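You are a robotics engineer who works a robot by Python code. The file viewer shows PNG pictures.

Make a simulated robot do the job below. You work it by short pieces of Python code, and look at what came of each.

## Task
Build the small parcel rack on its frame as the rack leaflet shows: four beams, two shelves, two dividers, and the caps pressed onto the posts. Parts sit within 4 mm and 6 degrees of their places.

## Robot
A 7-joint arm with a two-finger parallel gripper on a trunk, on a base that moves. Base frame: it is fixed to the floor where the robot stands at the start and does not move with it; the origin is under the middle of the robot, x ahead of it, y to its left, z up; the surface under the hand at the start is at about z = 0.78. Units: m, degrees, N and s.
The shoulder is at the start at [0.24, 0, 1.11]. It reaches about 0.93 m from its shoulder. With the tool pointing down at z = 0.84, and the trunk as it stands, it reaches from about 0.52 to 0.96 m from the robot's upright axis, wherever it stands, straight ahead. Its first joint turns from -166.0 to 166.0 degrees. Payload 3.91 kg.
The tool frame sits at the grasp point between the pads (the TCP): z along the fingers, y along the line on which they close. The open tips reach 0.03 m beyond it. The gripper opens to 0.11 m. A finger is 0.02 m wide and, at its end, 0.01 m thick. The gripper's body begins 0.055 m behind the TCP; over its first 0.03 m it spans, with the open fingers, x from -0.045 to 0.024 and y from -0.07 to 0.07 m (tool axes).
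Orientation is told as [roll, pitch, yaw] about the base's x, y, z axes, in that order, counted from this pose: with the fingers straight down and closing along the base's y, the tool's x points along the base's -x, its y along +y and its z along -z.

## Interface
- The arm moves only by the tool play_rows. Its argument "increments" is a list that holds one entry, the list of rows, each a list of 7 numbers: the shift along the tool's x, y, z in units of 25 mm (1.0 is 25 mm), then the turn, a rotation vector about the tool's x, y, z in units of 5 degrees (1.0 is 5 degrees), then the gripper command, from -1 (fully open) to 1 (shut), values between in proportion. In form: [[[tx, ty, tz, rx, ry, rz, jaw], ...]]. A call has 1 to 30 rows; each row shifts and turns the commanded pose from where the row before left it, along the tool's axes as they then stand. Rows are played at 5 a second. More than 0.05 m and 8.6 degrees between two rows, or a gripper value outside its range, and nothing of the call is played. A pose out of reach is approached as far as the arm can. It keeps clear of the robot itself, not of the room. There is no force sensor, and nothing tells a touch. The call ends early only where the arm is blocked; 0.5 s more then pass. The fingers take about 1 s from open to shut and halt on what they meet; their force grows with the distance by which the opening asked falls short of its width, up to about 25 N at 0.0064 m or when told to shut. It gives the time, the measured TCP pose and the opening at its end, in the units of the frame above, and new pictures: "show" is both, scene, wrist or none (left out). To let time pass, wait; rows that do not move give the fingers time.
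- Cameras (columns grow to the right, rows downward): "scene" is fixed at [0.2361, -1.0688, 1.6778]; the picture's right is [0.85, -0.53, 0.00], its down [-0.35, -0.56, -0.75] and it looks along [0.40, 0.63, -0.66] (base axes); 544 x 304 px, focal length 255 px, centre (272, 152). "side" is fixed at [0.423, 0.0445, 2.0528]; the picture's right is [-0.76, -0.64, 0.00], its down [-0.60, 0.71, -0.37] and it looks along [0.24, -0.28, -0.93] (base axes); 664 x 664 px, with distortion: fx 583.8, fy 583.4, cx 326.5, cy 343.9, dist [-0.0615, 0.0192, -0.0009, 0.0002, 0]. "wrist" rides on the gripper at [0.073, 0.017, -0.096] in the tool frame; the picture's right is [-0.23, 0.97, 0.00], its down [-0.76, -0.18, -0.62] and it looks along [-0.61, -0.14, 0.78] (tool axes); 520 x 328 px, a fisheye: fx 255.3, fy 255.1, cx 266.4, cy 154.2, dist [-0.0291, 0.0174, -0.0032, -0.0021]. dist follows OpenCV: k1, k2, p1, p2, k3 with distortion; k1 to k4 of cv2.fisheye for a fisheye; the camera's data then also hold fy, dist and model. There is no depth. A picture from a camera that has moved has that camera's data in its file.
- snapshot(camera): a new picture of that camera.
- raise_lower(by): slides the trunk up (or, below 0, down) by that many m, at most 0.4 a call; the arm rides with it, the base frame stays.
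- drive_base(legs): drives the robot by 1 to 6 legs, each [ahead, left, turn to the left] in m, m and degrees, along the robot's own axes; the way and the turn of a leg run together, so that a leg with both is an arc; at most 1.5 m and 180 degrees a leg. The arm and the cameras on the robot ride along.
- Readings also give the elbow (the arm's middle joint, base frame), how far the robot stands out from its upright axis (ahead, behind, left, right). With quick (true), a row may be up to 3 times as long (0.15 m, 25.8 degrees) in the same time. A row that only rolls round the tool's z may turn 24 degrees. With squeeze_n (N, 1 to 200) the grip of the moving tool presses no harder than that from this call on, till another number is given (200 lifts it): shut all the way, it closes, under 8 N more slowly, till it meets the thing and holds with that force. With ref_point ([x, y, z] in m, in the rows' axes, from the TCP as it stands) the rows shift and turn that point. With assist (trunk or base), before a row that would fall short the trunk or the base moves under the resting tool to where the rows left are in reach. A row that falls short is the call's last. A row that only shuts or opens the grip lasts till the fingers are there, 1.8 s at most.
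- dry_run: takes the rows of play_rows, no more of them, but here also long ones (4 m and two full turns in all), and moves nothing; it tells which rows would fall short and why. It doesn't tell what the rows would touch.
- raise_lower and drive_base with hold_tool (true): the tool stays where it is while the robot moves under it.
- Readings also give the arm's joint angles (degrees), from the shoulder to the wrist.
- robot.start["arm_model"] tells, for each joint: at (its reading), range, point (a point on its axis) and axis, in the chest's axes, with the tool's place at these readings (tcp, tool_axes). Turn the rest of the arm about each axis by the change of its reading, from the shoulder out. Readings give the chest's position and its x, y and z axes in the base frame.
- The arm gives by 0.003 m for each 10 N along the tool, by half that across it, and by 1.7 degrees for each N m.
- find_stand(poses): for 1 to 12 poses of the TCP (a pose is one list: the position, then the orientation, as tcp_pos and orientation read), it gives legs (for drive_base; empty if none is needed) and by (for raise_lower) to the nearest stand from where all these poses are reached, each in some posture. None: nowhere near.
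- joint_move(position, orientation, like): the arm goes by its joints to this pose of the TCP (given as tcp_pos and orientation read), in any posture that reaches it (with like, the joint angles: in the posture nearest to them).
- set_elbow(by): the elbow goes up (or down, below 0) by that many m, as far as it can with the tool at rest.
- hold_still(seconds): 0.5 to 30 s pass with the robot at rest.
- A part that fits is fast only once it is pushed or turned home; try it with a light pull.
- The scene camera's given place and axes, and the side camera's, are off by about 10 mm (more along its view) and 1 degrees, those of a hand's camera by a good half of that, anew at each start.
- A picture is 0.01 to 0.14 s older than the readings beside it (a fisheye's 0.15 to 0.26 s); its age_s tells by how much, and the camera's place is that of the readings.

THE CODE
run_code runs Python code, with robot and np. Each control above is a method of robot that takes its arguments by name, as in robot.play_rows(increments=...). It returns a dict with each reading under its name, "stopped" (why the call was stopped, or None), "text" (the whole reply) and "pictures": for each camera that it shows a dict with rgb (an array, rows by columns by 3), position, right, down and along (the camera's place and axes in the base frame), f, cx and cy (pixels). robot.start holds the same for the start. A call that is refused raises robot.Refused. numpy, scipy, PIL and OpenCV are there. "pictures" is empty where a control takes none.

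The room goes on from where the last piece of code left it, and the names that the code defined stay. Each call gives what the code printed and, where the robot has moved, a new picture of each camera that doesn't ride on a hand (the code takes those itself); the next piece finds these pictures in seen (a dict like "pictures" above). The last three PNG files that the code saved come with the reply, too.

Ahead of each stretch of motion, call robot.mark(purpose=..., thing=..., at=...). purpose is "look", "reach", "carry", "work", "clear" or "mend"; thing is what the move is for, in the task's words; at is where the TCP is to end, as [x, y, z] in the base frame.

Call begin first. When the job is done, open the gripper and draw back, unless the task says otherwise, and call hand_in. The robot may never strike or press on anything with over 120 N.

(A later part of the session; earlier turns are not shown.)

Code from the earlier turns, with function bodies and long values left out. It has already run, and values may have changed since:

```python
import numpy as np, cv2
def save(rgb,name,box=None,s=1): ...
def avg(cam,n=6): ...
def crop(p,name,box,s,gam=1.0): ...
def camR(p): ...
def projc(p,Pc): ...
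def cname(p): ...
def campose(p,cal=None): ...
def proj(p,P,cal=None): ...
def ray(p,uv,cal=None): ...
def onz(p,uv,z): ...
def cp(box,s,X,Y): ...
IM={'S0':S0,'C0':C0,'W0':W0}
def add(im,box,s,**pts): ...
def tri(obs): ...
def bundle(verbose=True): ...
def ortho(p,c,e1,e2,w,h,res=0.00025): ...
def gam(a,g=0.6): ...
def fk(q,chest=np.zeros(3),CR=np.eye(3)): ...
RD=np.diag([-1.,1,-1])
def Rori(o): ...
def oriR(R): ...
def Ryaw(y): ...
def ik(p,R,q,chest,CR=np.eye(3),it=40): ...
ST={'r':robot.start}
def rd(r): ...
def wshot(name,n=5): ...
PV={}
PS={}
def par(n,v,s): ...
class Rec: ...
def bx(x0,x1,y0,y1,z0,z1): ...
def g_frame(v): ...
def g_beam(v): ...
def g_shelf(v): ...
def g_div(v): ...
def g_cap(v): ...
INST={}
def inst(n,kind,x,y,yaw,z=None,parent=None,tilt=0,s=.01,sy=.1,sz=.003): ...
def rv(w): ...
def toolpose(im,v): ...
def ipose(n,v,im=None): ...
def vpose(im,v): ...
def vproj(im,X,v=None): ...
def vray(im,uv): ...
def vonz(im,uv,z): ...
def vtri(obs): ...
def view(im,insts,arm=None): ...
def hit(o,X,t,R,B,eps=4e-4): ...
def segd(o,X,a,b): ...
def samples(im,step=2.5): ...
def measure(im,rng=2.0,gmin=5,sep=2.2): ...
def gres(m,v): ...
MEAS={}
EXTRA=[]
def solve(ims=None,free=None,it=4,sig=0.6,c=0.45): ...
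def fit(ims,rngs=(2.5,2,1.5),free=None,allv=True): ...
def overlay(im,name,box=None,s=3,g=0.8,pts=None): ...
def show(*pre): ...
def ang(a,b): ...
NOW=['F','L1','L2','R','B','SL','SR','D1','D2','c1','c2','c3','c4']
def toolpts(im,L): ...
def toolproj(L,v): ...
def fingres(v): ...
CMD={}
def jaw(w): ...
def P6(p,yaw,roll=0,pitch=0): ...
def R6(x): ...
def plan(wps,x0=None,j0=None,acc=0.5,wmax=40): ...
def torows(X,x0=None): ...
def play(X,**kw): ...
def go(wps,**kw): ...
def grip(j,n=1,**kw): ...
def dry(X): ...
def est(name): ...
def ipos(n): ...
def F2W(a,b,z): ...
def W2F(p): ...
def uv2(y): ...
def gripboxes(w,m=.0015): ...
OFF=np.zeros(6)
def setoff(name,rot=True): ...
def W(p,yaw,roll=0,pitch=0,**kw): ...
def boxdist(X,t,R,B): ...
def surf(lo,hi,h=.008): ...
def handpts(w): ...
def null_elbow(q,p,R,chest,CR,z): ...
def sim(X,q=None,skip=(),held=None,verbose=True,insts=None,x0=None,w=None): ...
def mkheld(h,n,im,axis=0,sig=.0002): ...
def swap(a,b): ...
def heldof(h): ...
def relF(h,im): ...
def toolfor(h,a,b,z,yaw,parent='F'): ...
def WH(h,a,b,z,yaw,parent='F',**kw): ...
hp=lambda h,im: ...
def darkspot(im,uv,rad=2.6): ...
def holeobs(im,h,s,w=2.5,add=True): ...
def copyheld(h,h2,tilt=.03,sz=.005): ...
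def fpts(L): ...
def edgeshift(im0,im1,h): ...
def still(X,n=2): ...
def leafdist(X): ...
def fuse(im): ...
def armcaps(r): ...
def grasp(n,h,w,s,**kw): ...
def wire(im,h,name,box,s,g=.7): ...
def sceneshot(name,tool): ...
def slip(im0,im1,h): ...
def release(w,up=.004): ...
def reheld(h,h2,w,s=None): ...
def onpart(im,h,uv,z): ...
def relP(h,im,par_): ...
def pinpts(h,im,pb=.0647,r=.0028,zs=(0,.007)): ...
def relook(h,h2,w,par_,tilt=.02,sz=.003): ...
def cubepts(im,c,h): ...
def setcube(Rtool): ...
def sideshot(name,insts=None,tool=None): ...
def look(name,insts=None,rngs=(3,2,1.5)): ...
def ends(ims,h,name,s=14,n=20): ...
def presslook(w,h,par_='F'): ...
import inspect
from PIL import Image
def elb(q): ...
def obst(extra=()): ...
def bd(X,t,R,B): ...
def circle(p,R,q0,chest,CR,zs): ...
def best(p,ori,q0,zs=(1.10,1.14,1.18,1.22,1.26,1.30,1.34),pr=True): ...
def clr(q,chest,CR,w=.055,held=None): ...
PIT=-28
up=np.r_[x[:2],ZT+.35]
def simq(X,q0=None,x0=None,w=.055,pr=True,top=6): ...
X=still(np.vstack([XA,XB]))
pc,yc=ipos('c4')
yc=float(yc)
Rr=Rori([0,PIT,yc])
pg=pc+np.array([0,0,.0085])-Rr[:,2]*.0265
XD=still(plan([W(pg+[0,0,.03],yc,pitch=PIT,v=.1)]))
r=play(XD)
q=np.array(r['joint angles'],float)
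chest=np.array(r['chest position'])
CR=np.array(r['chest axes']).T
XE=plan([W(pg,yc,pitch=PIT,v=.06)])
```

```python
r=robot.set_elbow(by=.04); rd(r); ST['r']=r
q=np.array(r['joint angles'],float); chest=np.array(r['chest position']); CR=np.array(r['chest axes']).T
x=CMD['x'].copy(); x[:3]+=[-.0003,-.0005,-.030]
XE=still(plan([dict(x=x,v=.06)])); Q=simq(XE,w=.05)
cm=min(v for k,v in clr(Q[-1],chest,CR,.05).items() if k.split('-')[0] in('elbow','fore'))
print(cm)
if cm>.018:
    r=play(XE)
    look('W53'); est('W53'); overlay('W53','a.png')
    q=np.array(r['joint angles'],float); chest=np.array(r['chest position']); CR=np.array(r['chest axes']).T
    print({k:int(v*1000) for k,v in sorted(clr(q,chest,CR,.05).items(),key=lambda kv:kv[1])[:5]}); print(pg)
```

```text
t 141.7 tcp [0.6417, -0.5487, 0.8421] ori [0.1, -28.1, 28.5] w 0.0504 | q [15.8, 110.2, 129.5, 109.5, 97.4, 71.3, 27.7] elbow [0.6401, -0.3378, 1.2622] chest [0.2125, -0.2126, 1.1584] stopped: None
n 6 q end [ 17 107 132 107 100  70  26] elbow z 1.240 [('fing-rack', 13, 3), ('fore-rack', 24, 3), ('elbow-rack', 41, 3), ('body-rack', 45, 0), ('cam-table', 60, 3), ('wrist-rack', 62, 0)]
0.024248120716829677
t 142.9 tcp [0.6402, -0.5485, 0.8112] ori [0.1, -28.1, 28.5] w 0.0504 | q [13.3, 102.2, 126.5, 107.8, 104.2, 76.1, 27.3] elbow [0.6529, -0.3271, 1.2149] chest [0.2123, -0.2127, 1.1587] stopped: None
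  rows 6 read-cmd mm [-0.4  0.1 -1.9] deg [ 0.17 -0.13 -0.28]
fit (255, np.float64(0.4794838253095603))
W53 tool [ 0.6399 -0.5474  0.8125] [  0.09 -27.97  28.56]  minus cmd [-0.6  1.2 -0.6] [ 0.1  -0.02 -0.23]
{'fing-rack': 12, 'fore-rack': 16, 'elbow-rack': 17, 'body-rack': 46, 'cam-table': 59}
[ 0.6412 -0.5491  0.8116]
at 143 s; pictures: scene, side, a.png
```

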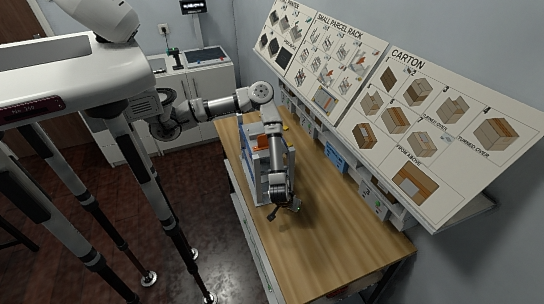

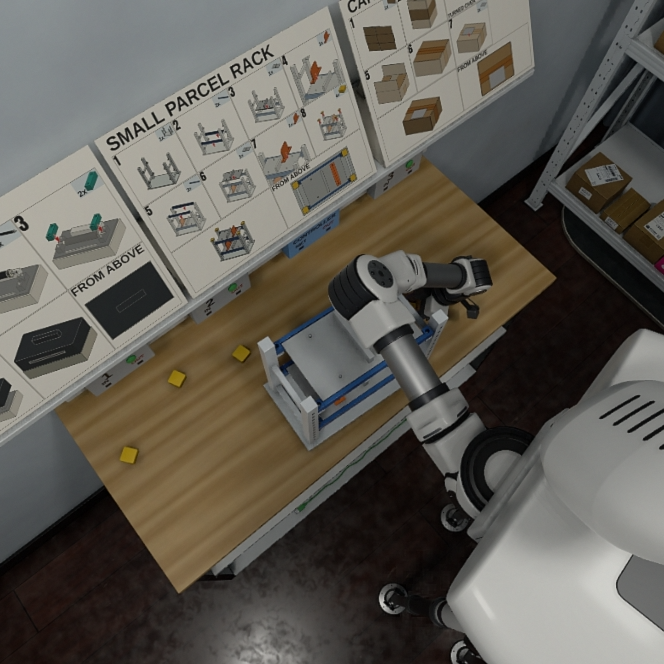

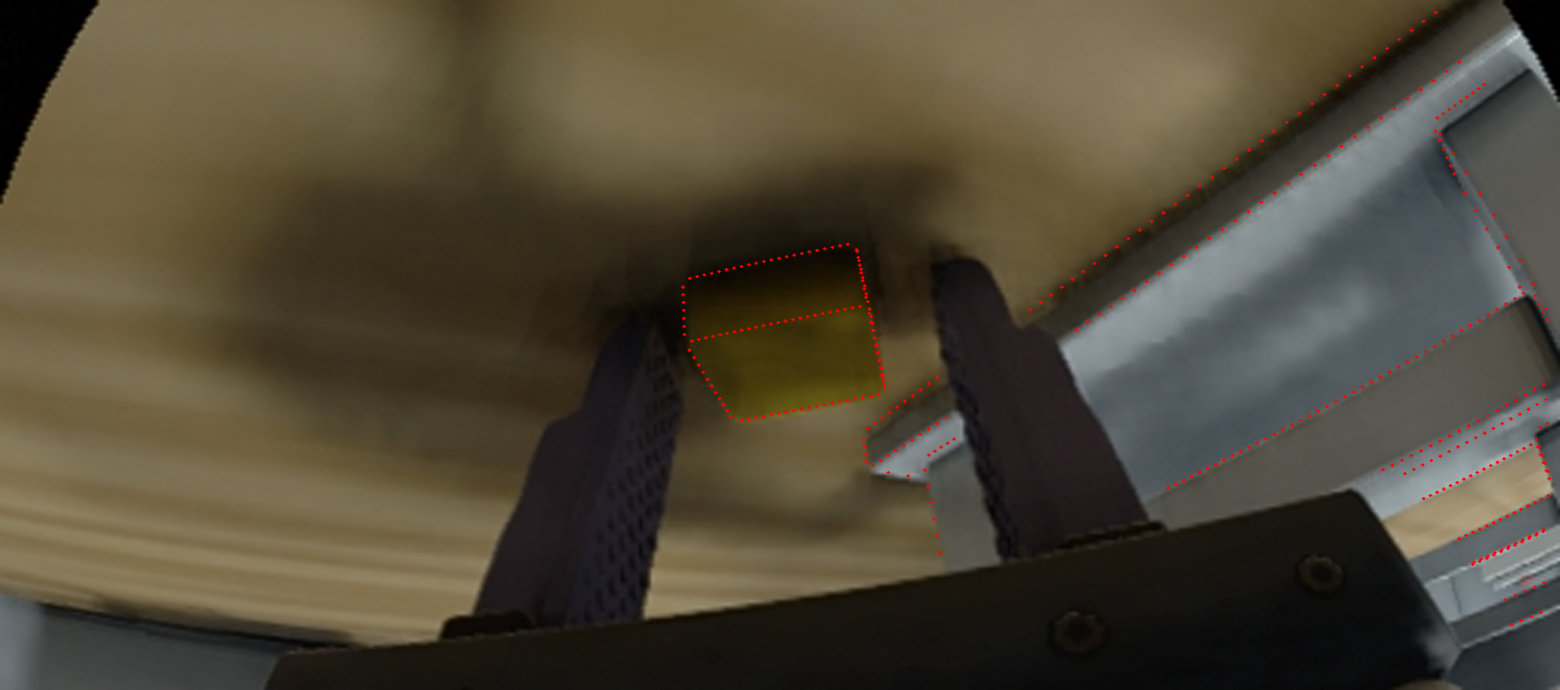

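```python
r=grasp('c4','K1','W54','S38')
overlay('W54','a.png',(190,50,340,180),9,.6)
print(heldof('K1'))
```

```text
t 143.9 tcp [0.6403, -0.5485, 0.8112] ori [0.1, -28.1, 28.5] w 0.0309 | q [13.3, 102.2, 126.5, 107.9, 104.2, 76.0, 27.3] elbow [0.6529, -0.3271, 1.2149] chest [0.2123, -0.2127, 1.1587] stopped: None
  rows 1 read-cmd mm [-0.3  0.1 -1.9] deg [ 0.17 -0.13 -0.28]
fit (214, np.float64(0.5036743722775368))
fit (52267, np.float64(0.13635880940165146))
K1.x=-4.25(0.27) K1.y=-0.05(0.36) K1.yaw=0.05(0.28) K1.z=-34.79(0.56) K1.rx=-0.03(0.16) K1.ry=2.05(0.22)
W54 tool [ 0.6402 -0.5473  0.8123] [  0.06 -27.84  28.62]  minus cmd [-0.4  1.2 -0.8] [ 0.02  0.08 -0.19]
('cap', array([-0.0042, -0.0001, -0.0348]), array([[ 0.9994, -0.0008,  0.0358],
       [ 0.0008,  1.    ,  0.0005],
       [-0.0358, -0.0005,  0.9994]]))
at 144 s; pictures: scene, side, a.png
```

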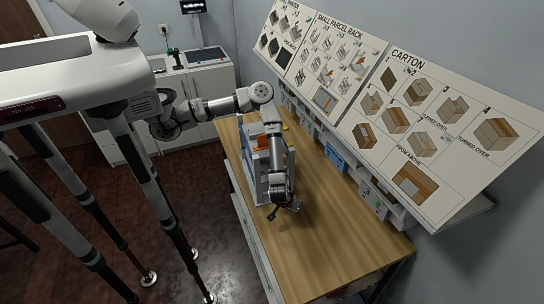

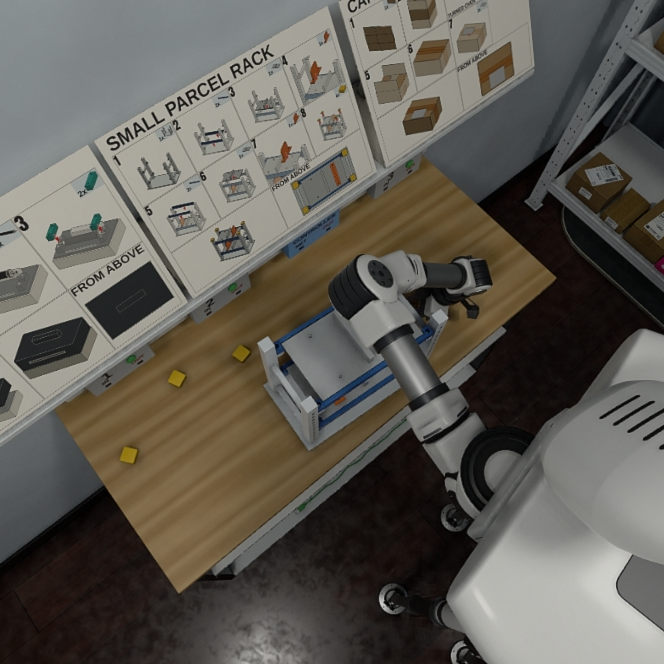

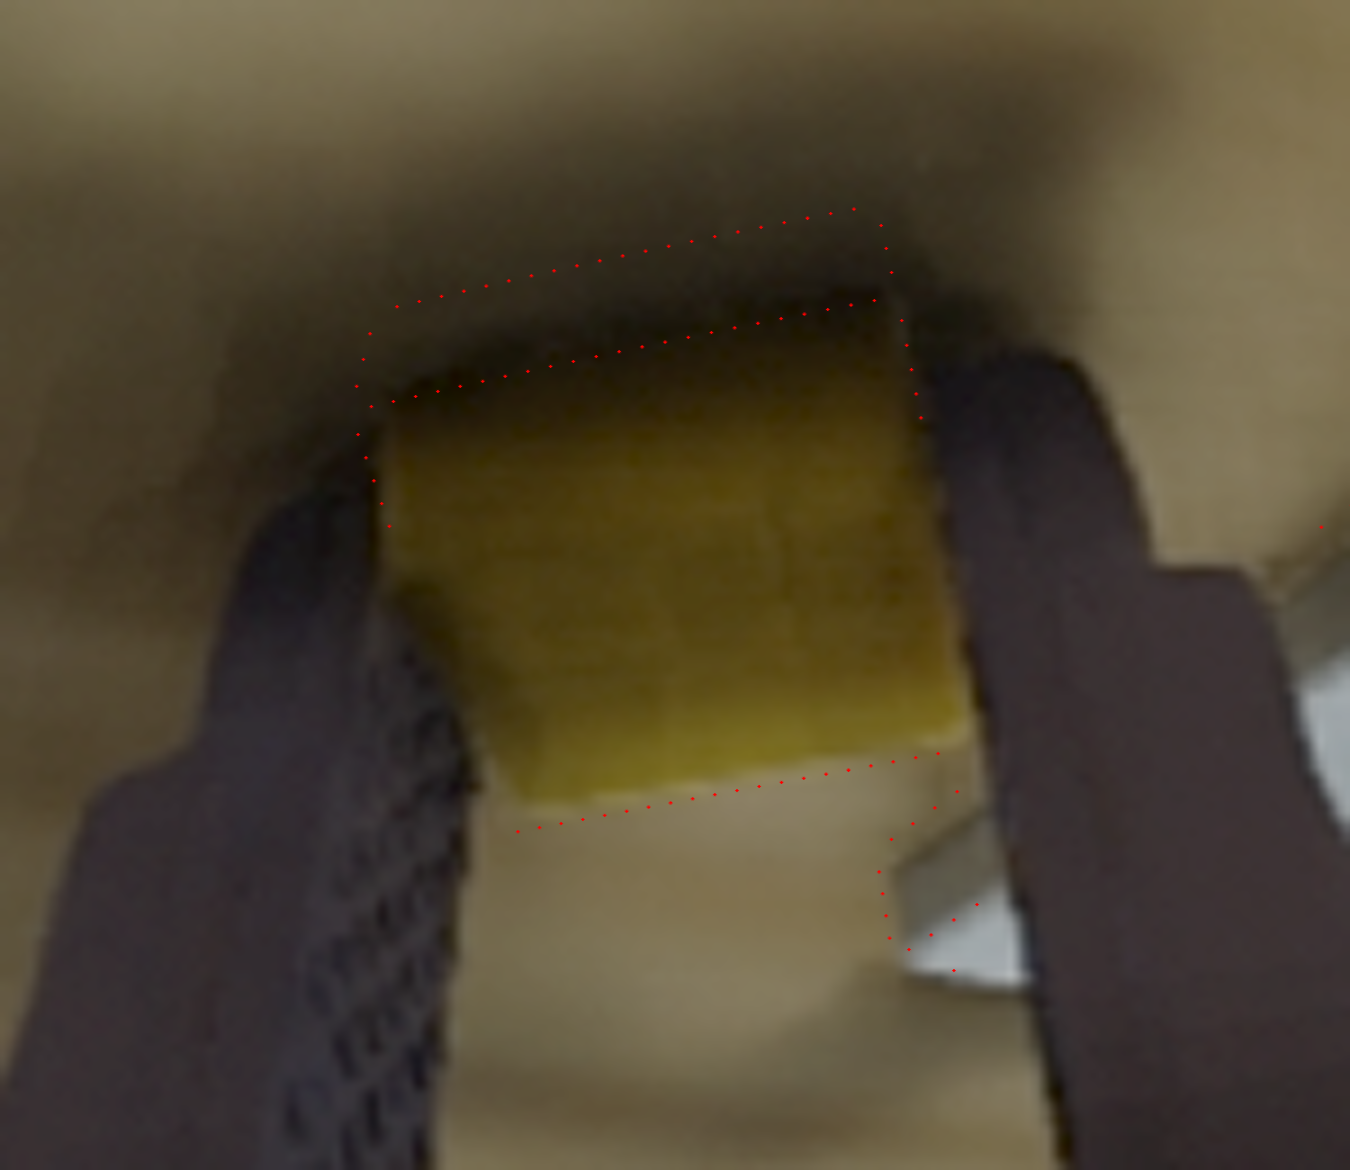

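```python
print(INST['K1'],INST['HB'],INST['UD'])
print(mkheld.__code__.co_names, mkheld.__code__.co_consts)
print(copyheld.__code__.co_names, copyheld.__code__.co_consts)
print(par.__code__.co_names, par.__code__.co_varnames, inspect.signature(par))
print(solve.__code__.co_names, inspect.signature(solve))
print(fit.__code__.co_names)
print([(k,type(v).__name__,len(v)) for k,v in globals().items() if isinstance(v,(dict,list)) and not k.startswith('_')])
print({k:(PV[k],PS[k]) for k in PV if k.startswith('K1.')})
print({k:(PV[k],PS[k]) for k in PV if k.startswith('UD.')})
```

```text
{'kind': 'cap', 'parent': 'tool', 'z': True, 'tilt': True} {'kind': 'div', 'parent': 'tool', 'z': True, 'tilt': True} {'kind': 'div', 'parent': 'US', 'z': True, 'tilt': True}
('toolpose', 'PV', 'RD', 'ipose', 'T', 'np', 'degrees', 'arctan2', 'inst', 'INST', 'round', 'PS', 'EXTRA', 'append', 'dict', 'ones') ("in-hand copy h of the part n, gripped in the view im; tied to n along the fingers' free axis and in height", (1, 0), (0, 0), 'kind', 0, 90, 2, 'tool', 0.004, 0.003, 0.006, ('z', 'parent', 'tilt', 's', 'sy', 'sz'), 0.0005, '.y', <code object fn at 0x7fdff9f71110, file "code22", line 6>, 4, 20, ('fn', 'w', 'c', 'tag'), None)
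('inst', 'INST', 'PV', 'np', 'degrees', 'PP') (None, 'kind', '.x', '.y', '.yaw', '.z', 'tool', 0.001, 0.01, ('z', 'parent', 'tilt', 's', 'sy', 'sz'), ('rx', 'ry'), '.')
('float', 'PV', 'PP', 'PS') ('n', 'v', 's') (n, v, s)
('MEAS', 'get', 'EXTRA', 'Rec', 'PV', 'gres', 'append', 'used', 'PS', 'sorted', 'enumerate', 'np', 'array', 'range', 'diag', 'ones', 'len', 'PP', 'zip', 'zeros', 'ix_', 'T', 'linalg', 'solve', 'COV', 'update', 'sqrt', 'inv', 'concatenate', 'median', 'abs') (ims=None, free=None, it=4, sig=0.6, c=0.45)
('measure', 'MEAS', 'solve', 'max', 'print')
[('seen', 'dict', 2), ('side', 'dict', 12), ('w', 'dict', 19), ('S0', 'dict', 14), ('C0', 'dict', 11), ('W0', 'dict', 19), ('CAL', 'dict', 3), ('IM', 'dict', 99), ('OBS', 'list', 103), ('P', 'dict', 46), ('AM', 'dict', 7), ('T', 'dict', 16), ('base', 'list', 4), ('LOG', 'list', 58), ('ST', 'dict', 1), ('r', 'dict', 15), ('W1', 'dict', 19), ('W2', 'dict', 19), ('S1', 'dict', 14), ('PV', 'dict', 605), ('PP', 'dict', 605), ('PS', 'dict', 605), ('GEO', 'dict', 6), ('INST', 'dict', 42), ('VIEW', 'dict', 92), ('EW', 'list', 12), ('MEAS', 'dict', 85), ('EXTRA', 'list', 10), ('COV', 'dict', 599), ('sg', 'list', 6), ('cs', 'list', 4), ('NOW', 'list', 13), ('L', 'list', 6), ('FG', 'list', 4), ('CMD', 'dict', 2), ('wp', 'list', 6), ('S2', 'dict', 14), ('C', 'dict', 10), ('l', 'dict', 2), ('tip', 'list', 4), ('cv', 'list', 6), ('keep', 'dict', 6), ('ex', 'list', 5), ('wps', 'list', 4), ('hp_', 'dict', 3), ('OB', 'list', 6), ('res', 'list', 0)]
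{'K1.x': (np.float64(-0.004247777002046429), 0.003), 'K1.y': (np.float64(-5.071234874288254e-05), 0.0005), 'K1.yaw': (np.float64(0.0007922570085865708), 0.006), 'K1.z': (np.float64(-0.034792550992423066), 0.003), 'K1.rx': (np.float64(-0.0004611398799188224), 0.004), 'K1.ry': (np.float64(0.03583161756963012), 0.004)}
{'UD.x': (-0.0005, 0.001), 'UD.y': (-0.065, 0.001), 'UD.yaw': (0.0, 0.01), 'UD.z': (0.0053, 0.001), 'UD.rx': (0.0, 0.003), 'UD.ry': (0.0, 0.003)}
at 144 s; pictures: none, as the robot has not moved
```

```python
print([e.get('tag') for e in EXTRA])
EXTRA.pop()
def mkcap(h,n,im,sx=.0008,sz=.001,st=.006):
    tt,Rt=toolpose(im,PV); Rl=Rt@RD; t,R=ipose(n,PV)
    p=(t-tt)@Rl; z=Rl.T@np.array([0,0,1.]); ry=np.arctan2(z[0],z[2])
    inst(h,'cap',p[0],0,0,z=p[2],parent='tool',tilt=st,s=sx,sy=.006,sz=sz)
    par(h+'.ry',ry,st); par(h+'.rx',0,.004); PS[h+'.y']=.0005
    print('cap was off the closing line by %.1f mm'%(p[1]*1000))
for k in list(MEAS):
    if k in('W54','S38'): MEAS.pop(k)
solve()
look_=None
view('W54',[k for k in NOW if k!='K1']); fit(['W54'],(3,2,1.5),free=lambda k:k.startswith('W54.'),allv=False)
mkcap('K1','c4','W54'); show('K1.','c4.')
view('W54',NOW); fit(['W54'],(2,1.5),free=lambda k:k.startswith(('W54.','K1.')),allv=False); show('K1.'); est('W54')
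overlay('W54','a.png',(190,50,340,180),9,.6)
```

```text
[None, 'H1', 'H2', 'H3', 'H4', 'H5', 'H6', 'H7', 'HA', 'K1']
fit (224, np.float64(0.40264243494111407))
cap was off the closing line by -2.3 mm
K1.x=-4.19(0.27) K1.y=0.00(0.36) K1.yaw=0.00(0.28) K1.z=-34.44(0.56) K1.rx=0.00(0.16) K1.ry=27.98(0.22)
c4.x=652.10(0.15) c4.y=-543.07(0.15) c4.yaw=28.60(0.31)
fit (242, np.float64(0.39070716470155875))
K1.x=-4.15(0.49) K1.y=0.15(0.31) K1.yaw=-0.05(0.34) K1.z=-34.59(0.72) K1.rx=0.01(0.23) K1.ry=27.98(0.34)
W54 tool [ 0.6401 -0.547   0.8121] [  0.09 -27.98  28.57]  minus cmd [-0.5  1.5 -1. ] [ 0.1  -0.03 -0.22]
at 144 s; pictures: a.png
```

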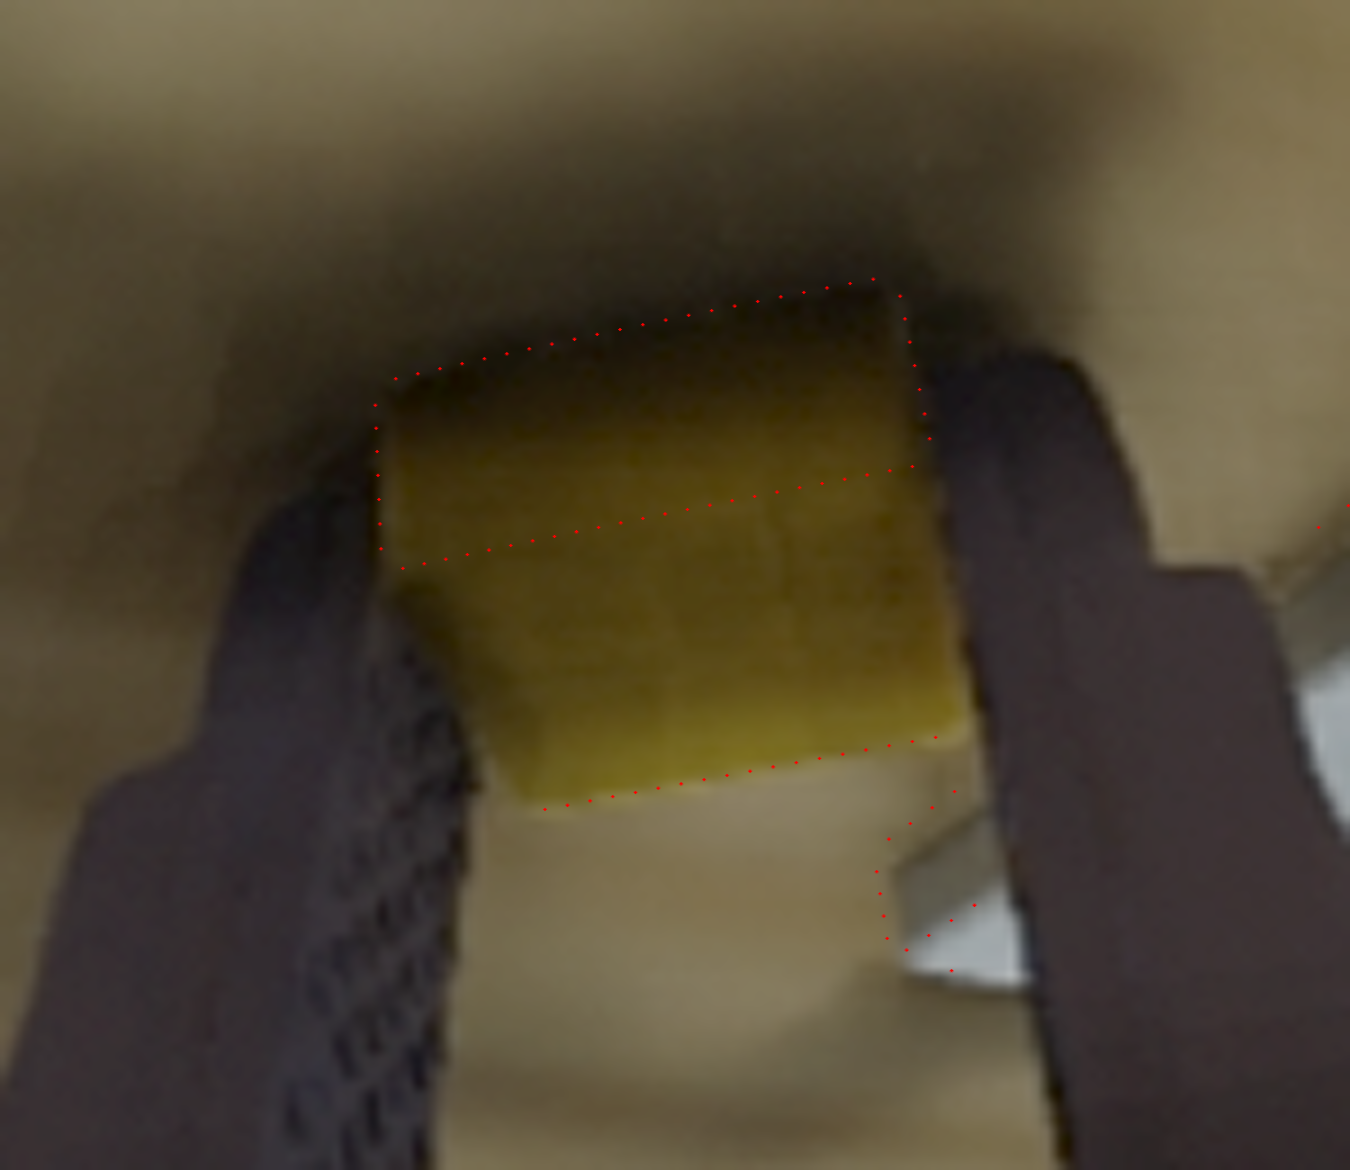

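```python
PA,PB,FH=PV['f_pa'],PV['f_pb'],PV['f_H']
OFF[:]=[.0003,-.001,-.001,.1,-.05,-.15]
x=CMD['x'].copy()
tgt=toolfor('K1',PA,-PB,FH+.006,90)-OFF; print(tgt)
hi=toolfor('K1',PA,-PB,FH+.03,90)-OFF
mid=toolfor('K1',PA-.005,-PB-.075,FH+.03,80)-OFF
x1=x.copy(); x1[2]+=.07; x1[1]-=.004
XC=still(plan([dict(x=x1,v=.15,r=.04),dict(x=mid,v=.22,r=.035),dict(x=hi,v=.12,r=.015),dict(x=tgt,v=.05)]))
print(XC.round(3)); rows=np.array(torows(XC)); print(np.linalg.norm(rows[:,:3],axis=1).max()*.025,np.linalg.norm(rows[:,3:6],axis=1).max()*5)
simq(XC,w=.031); o=sim(XC,held=heldof('K1'))
```

```text
[  0.6815  -0.493    1.093   -0.1401 -27.9307  75.2924]
[[  0.641  -0.549   0.822   0.    -27.9    28.831   1.   ]
 [  0.641  -0.551   0.847   0.    -27.9    28.831   1.   ]
 [  0.641  -0.552   0.878  -0.004 -27.901  29.941   1.   ]
 [  0.643  -0.554   0.916  -0.02  -27.904  33.948   1.   ]
 [  0.645  -0.556   0.957  -0.044 -27.91   40.365   1.   ]
 [  0.648  -0.558   0.999  -0.069 -27.915  46.848   1.   ]
 [  0.65   -0.56    1.04   -0.094 -27.921  53.33    1.   ]
 [  0.653  -0.562   1.082  -0.119 -27.926  59.807   1.   ]
 [  0.66   -0.55    1.112  -0.137 -27.93   66.372   1.   ]
 [  0.669  -0.528   1.117  -0.14  -27.931  70.331   1.   ]
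 [  0.676  -0.507   1.117  -0.14  -27.931  73.353   1.   ]
 [  0.681  -0.494   1.11   -0.14  -27.931  75.191   1.   ]
 [  0.682  -0.493   1.1    -0.14  -27.931  75.292   1.   ]
 [  0.682  -0.493   1.093  -0.14  -27.931  75.292   1.   ]
 [  0.682  -0.493   1.093  -0.14  -27.931  75.292   1.   ]
 [  0.682  -0.493   1.093  -0.14  -27.931  75.292   1.   ]]
0.04171348692492313 6.556750136975124
n 16 q end [ -4 110  90  99  76 114  11] elbow z 1.281 [('fing-rack', 8, 13), ('fore-rack', 21, 0), ('elbow-rack', 23, 0), ('body-rack', 36, 2), ('body-leaf', 55, 12), ('wrist-rack', 64, 1)]
sim rows 16 ik err 0.0103 q end [ -4.34 109.78  90.02  99.06  75.77 114.44  11.3    1.28] min [ -4.7 103.1  88.1  94.5  75.1  76.4  11.3   1.2] max [ 13.  110.5 125.7 110.2 103.1 115.   30.2   1.3]
  near: held-F 6@13, fing-F 7@13, fore-F 14@0, fore-UD 29@0, body-F 36@3
at 144 s; pictures: none, as the robot has not moved
```

```python
tgt=toolfor('K1',PA,-PB,FH+.006,0)-OFF; print(tgt)
hi=toolfor('K1',PA,-PB,FH+.03,0)-OFF
mid=toolfor('K1',PA-.005,-PB-.075,FH+.03,15)-OFF
XC=still(plan([dict(x=x1,v=.15,r=.04),dict(x=mid,v=.22,r=.035),dict(x=hi,v=.12,r=.015),dict(x=tgt,v=.05)]))
print(XC.round(3)); rows=np.array(torows(XC)); print(np.linalg.norm(rows[:,:3],axis=1).max()*.025,np.linalg.norm(rows[:,3:6],axis=1).max()*5)
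simq(XC,w=.031); o=sim(XC,held=heldof('K1')); dry(XC)
```

```text
[  0.6724  -0.4778   1.093   -0.1401 -27.9307 -14.7076]
[[  0.641  -0.549   0.822   0.    -27.9    28.831   1.   ]
 [  0.641  -0.551   0.848   0.    -27.9    28.831   1.   ]
 [  0.641  -0.552   0.88   -0.005 -27.901  27.9     1.   ]
 [  0.642  -0.552   0.917  -0.021 -27.905  24.622   1.   ]
 [  0.643  -0.552   0.959  -0.046 -27.91   19.515   1.   ]
 [  0.644  -0.552   1.002  -0.071 -27.916  14.375   1.   ]
 [  0.646  -0.552   1.044  -0.096 -27.921   9.235   1.   ]
 [  0.647  -0.552   1.086  -0.121 -27.927   4.097   1.   ]
 [  0.653  -0.537   1.113  -0.138 -27.93   -2.396   1.   ]
 [  0.66   -0.514   1.117  -0.14  -27.931  -7.388   1.   ]
 [  0.668  -0.492   1.117  -0.14  -27.931 -11.786   1.   ]
 [  0.672  -0.479   1.11   -0.14  -27.931 -14.546   1.   ]
 [  0.672  -0.478   1.1    -0.14  -27.931 -14.708   1.   ]
 [  0.672  -0.478   1.093  -0.14  -27.931 -14.708   1.   ]
 [  0.672  -0.478   1.093  -0.14  -27.931 -14.708   1.   ]
 [  0.672  -0.478   1.093  -0.14  -27.931 -14.708   1.   ]]
0.042147082331083774 6.500810821494921
n 16 q end [-26 105  78 128  98  90  90] elbow z 1.262 [('fing-rack', 8, 13), ('fore-rack', 21, 0), ('elbow-rack', 23, 0), ('body-rack', 31, 3), ('wrist-rack', 64, 1), ('cam-rack', 66, 13)]
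sim rows 16 ik err 0.0000 q end [-25.64 105.37  77.54 128.27  98.28  89.85  90.11   1.26] min [-25.7 103.1  75.4 107.9  94.2  76.4  28.1   1.2] max [ 13.  110.5 125.6 128.3 103.1  96.6  90.9   1.3]
  near: held-F 6@13, fing-F 7@13, fore-F 14@0, fore-UD 29@0, body-F 31@3
dry: every row is in reach
at 144 s; pictures: scene, side
```

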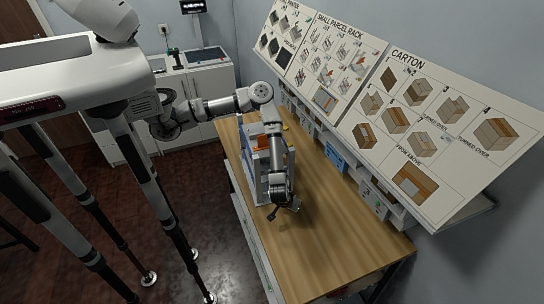

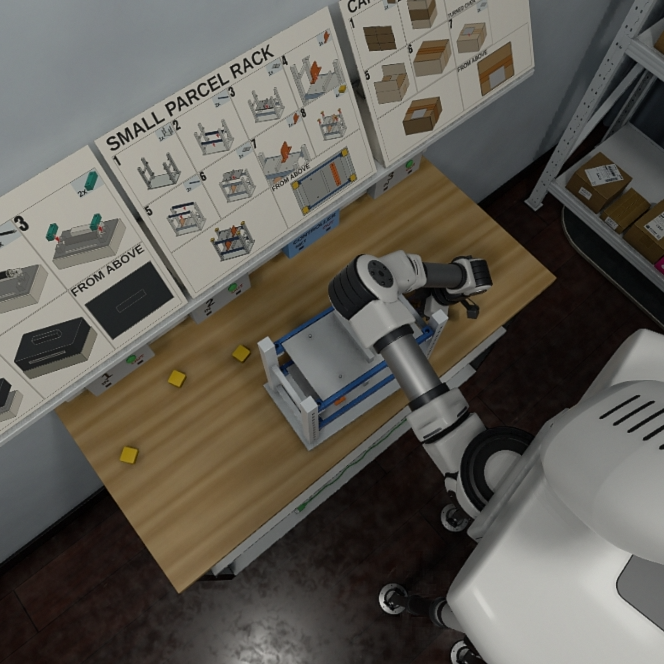

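```python
robot.mark(purpose='carry',thing='cap',at=[float(v) for v in toolfor('K1',PA,-PB,FH-.009,0)[:3]])
r=play(XC)
def caplook(w,h,s=None):
    look(w,[k for k in NOW if k!=h]); view(w,NOW)
    fit([w],(3,2,1.5),free=lambda k:k.startswith((w+'.',h+'.')),allv=False)
    if s: sideshot(s,tool=w); fit([w,s],(2,1.5))
    est(w); show(h+'.'); t,R=relF(h,w); print('  off post (a,b,z) mm',((t-np.array([np.sign(t[0])*PV['f_pa'],np.sign(t[1])*PV['f_pb'],PV['f_H']]))*1000).round(2)); return t,R
caplook('W55','K1','S39')
overlay('W55','a.png'); overlay('W55','b.png',(200,30,330,160),9,.7)
```

```text
t 147.2 tcp [0.6722, -0.4792, 1.0908] ori [-0.4, -28.0, -14.7] w 0.0309 | q [-26.1, 106.1, 78.0, 128.7, 98.0, 88.6, 89.8] elbow [0.636, -0.0956, 1.2658] chest [0.2125, -0.2129, 1.1596] stopped: None
  rows 16 read-cmd mm [-0.2 -1.4 -2.2] deg [-0.24 -0.01 -0.11]
fit (331, np.float64(0.2312752724648121))
fit (386, np.float64(0.21977884437199774))
fit (52452, np.float64(0.13673711638381103))
W55 tool [ 0.6732 -0.4779  1.0918] [ -0.32 -28.04 -14.82]  minus cmd [ 0.7 -0.2 -1.1] [-0.18 -0.06 -0.2 ]
K1.x=-4.01(0.31) K1.y=0.18(0.17) K1.yaw=-0.04(0.29) K1.z=-34.63(0.58) K1.rx=0.01(0.22) K1.ry=27.94(0.30)
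K1 in frame: centre [  70.35 -149.05  279.74] yaw,pitch,roll [-0.08 -0.1  -0.26]
  off post (a,b,z) mm [0.35 0.83 5.94]
at 147 s; pictures: scene, side, a.png, b.png
```

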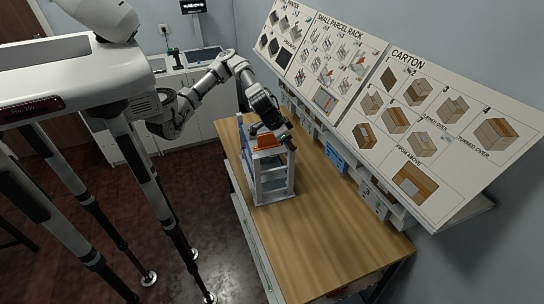

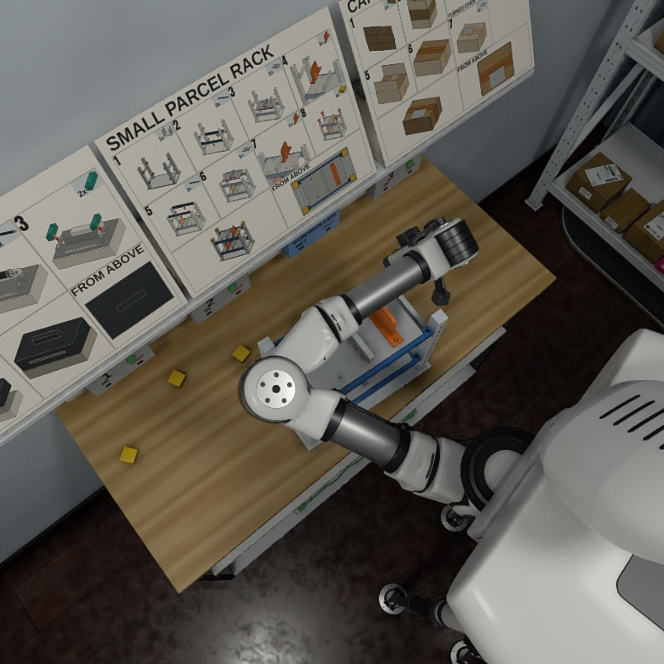

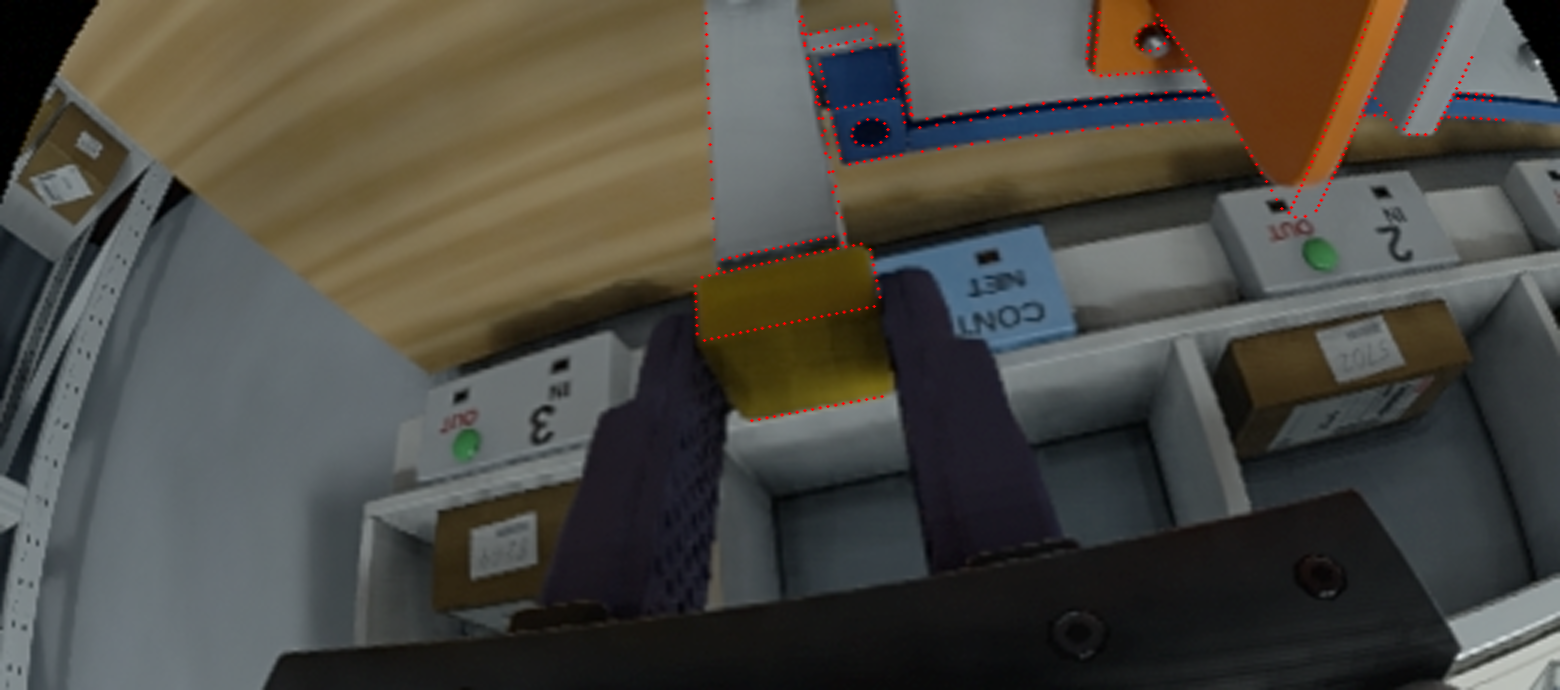

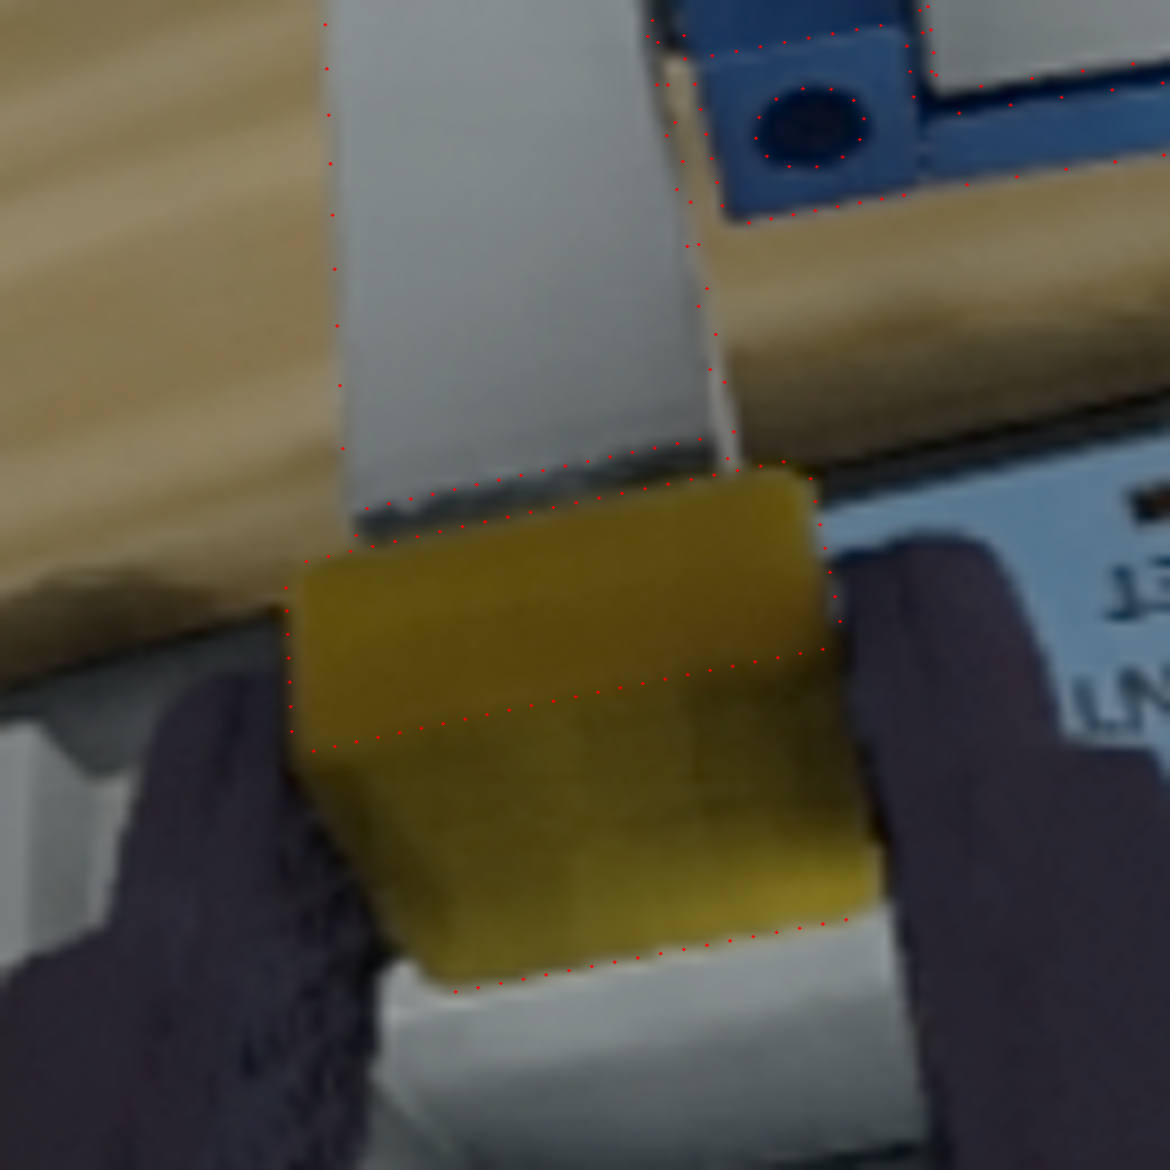

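```python
def lower(da,db,dz,v=.02,lat=.003):
    x=CMD['x'].copy(); t0,R0=ipose('F',PV); x1=x.copy(); x1[:3]+=R0@np.array([da,db,0]); x1[2]-=min(lat,dz*.5)
    x2=x1.copy(); x2[2]=x[2]-dz
    return still(plan([dict(x=x1,v=v,r=.001),dict(x=x2,v=v)]))
def caplook2(w,h,h2):
    p=wshot(w); p['cmd']=CMD['x'].copy(); fuse(w); view(w,[k for k in NOW if k!=h])
    for i in range(3): PS[w+'.t%d'%i]=.0015
    fit([w],(3,2,1.5),free=lambda k:k.startswith(w+'.'),allv=False)
    copyheld(h,h2,tilt=.02,sz=.002); swap(h,h2); view(w,NOW)
    fit([w],(3,2,1.5),free=lambda k:k.startswith((w+'.',h2+'.')),allv=False); show(h+'.',h2+'.'); est(w)
    for hh in (h,h2):
        t,R=relF(hh,w); print('  off post (a,b,z) mm',((t-np.array([np.sign(t[0])*PV['f_pa'],np.sign(t[1])*PV['f_pb'],PV['f_H']]))*1000).round(2))
r=play(lower(-.0003,-.0006,.012))
caplook2('W56','K1','K1b')
overlay('W56','b.png',(200,30,330,160),9,.7)
```

```text
t 148.5 tcp [0.6736, -0.4779, 1.08] ori [-0.4, -28.0, -14.7] w 0.0309 | q [-26.0, 105.5, 79.6, 129.3, 99.6, 87.8, 89.0] elbow [0.6391, -0.0973, 1.2605] chest [0.2125, -0.2128, 1.1596] stopped: None
  rows 6 read-cmd mm [ 1.6  0.4 -1. ] deg [-0.24 -0.01 -0.11]
fit (336, np.float64(0.2089836379489497))
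fit (395, np.float64(0.2145321779528249))
K1.x=-4.01(0.31) K1.y=0.18(0.17) K1.yaw=-0.04(0.29) K1.z=-34.63(0.58) K1.rx=0.01(0.22) K1.ry=27.94(0.30)
K1b.x=-4.03(0.43) K1b.y=0.27(0.25) K1b.yaw=0.12(0.49) K1b.z=-32.98(0.74) K1b.rx=-0.68(0.74) K1b.ry=26.01(0.61)
W56 tool [ 0.6732 -0.4786  1.0792] [ -0.39 -28.05 -14.73]  minus cmd [ 1.2 -0.4 -1.8] [-0.25 -0.06 -0.14]
K1 in frame: centre [  70.56 -149.76  267.12] yaw,pitch,roll [-0.03 -0.11 -0.32]
  off post (a,b,z) mm [ 0.56  0.13 -6.67]
K1b in frame: centre [  69.76 -149.66  268.58] yaw,pitch,roll [-0.03 -2.04 -1.06]
  off post (a,b,z) mm [-0.24  0.23 -5.22]
at 149 s; pictures: scene, side, b.png
```

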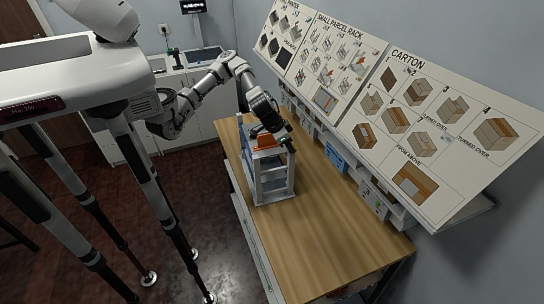

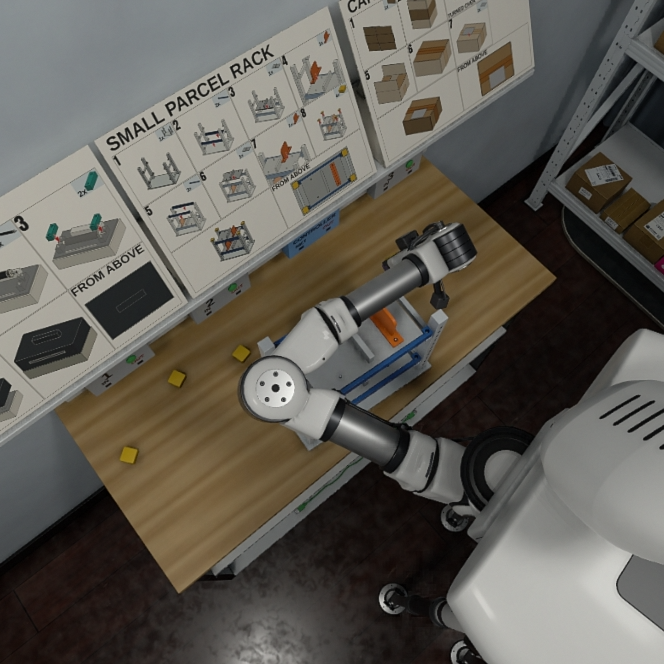

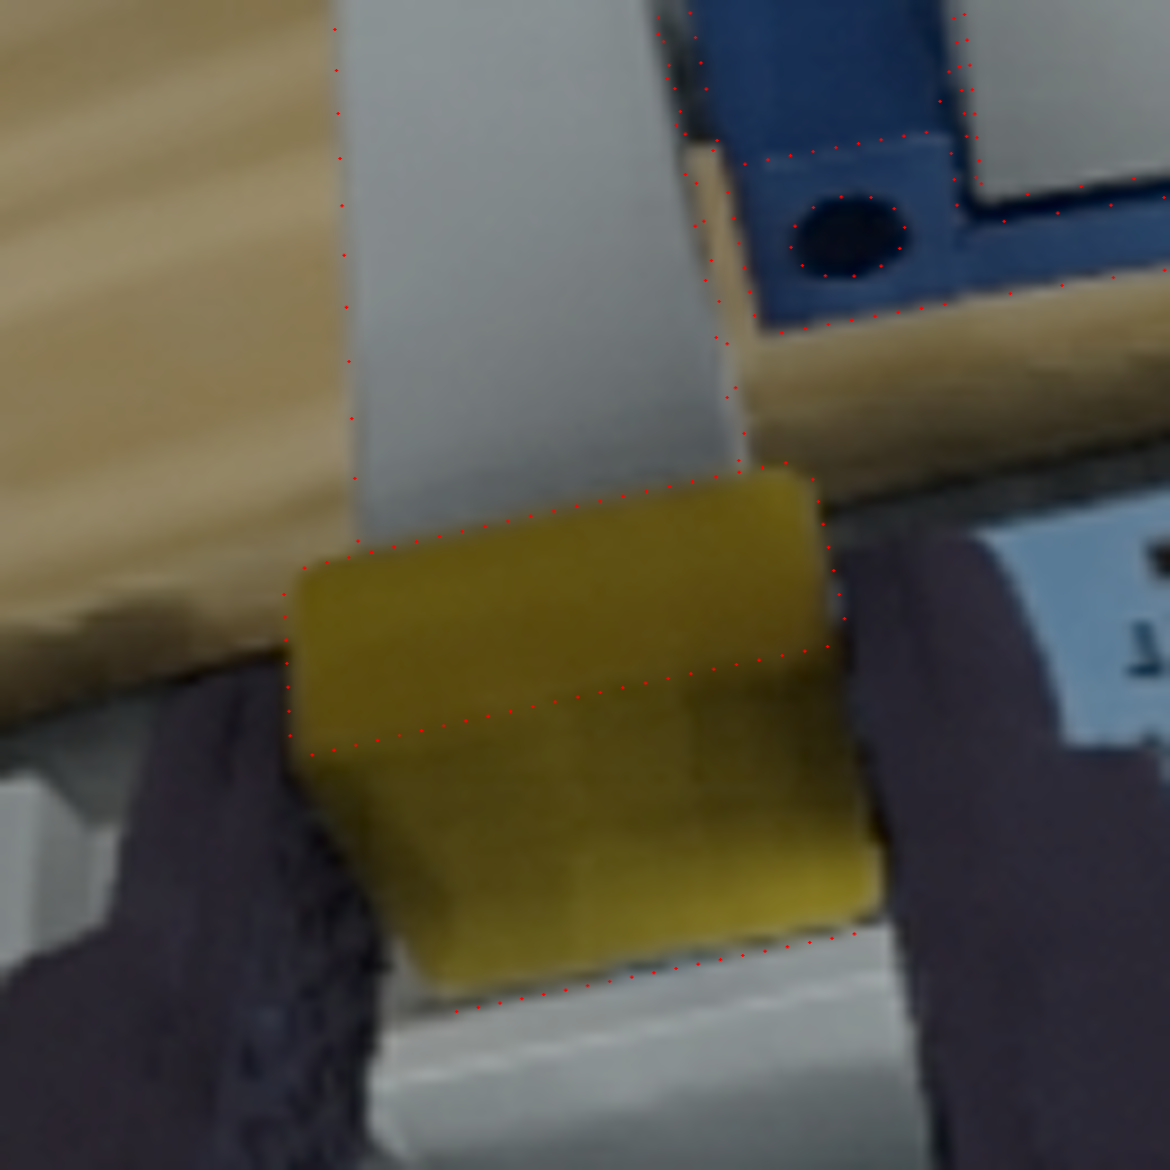

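```python
swap('K1b','K1'); MEAS.pop('W56',None)
def capcheck(w,h):
    p=wshot(w); p['cmd']=CMD['x'].copy(); fuse(w); view(w,[k for k in NOW if k!=h])
    for i in range(3): PS[w+'.t%d'%i]=.0015
    fit([w],(3,2,1.5),free=lambda k:k.startswith(w+'.'),allv=False); view(w,NOW); est(w)
    t,R=relF(h,w); print('  off post if no slip (a,b,z) mm',((t-np.array([np.sign(t[0])*PV['f_pa'],np.sign(t[1])*PV['f_pb'],PV['f_H']]))*1000).round(2))
def side2(a,b,box=(215,60,315,150),s=8,name='a.png'):
    ims=[IM[k]['rgb'][box[1]:box[3],box[0]:box[2]].astype(float) for k in (a,b)]
    im=np.hstack(ims); im=255*(np.clip(im,0,255)/255)**.7
    Image.fromarray(im.astype(np.uint8)).resize((im.shape[1]*s,im.shape[0]*s),Image.BICUBIC).save(name)
robot.mark(purpose='work',thing='cap',at=[float(v) for v in toolfor('K1',PA,-PB,FH-.0105,0)[:3]])
r=play(lower(-.0002,0,.010,v=.015))
capcheck('W57','K1'); side2('W56','W57')
overlay('W57','b.png',(200,30,330,160),9,.7)
```

```text
t 149.8 tcp [0.6727, -0.4774, 1.0771] ori [-0.1, -28.2, -14.8] w 0.0309 | q [-25.7, 105.5, 80.3, 129.5, 100.1, 87.9, 88.5] elbow [0.6411, -0.0989, 1.2632] chest [0.2134, -0.2123, 1.1602] stopped: None
  rows 6 read-cmd mm [0.9 0.8 6.1] deg [-0.03 -0.27 -0.07]
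fit (351, np.float64(0.25775067553733816))
W57 tool [ 0.6722 -0.4783  1.0766] [ -0.21 -28.17 -14.74]  minus cmd [ 0.4 -0.1  5.6] [-0.12 -0.21 -0.06]
K1 in frame: centre [  69.62 -149.53  264.53] yaw,pitch,roll [ 0.05 -0.23 -0.16]
  off post if no slip (a,b,z) mm [-0.38  0.35 -9.26]
at 150 s; pictures: scene, side, a.png, b.png
```

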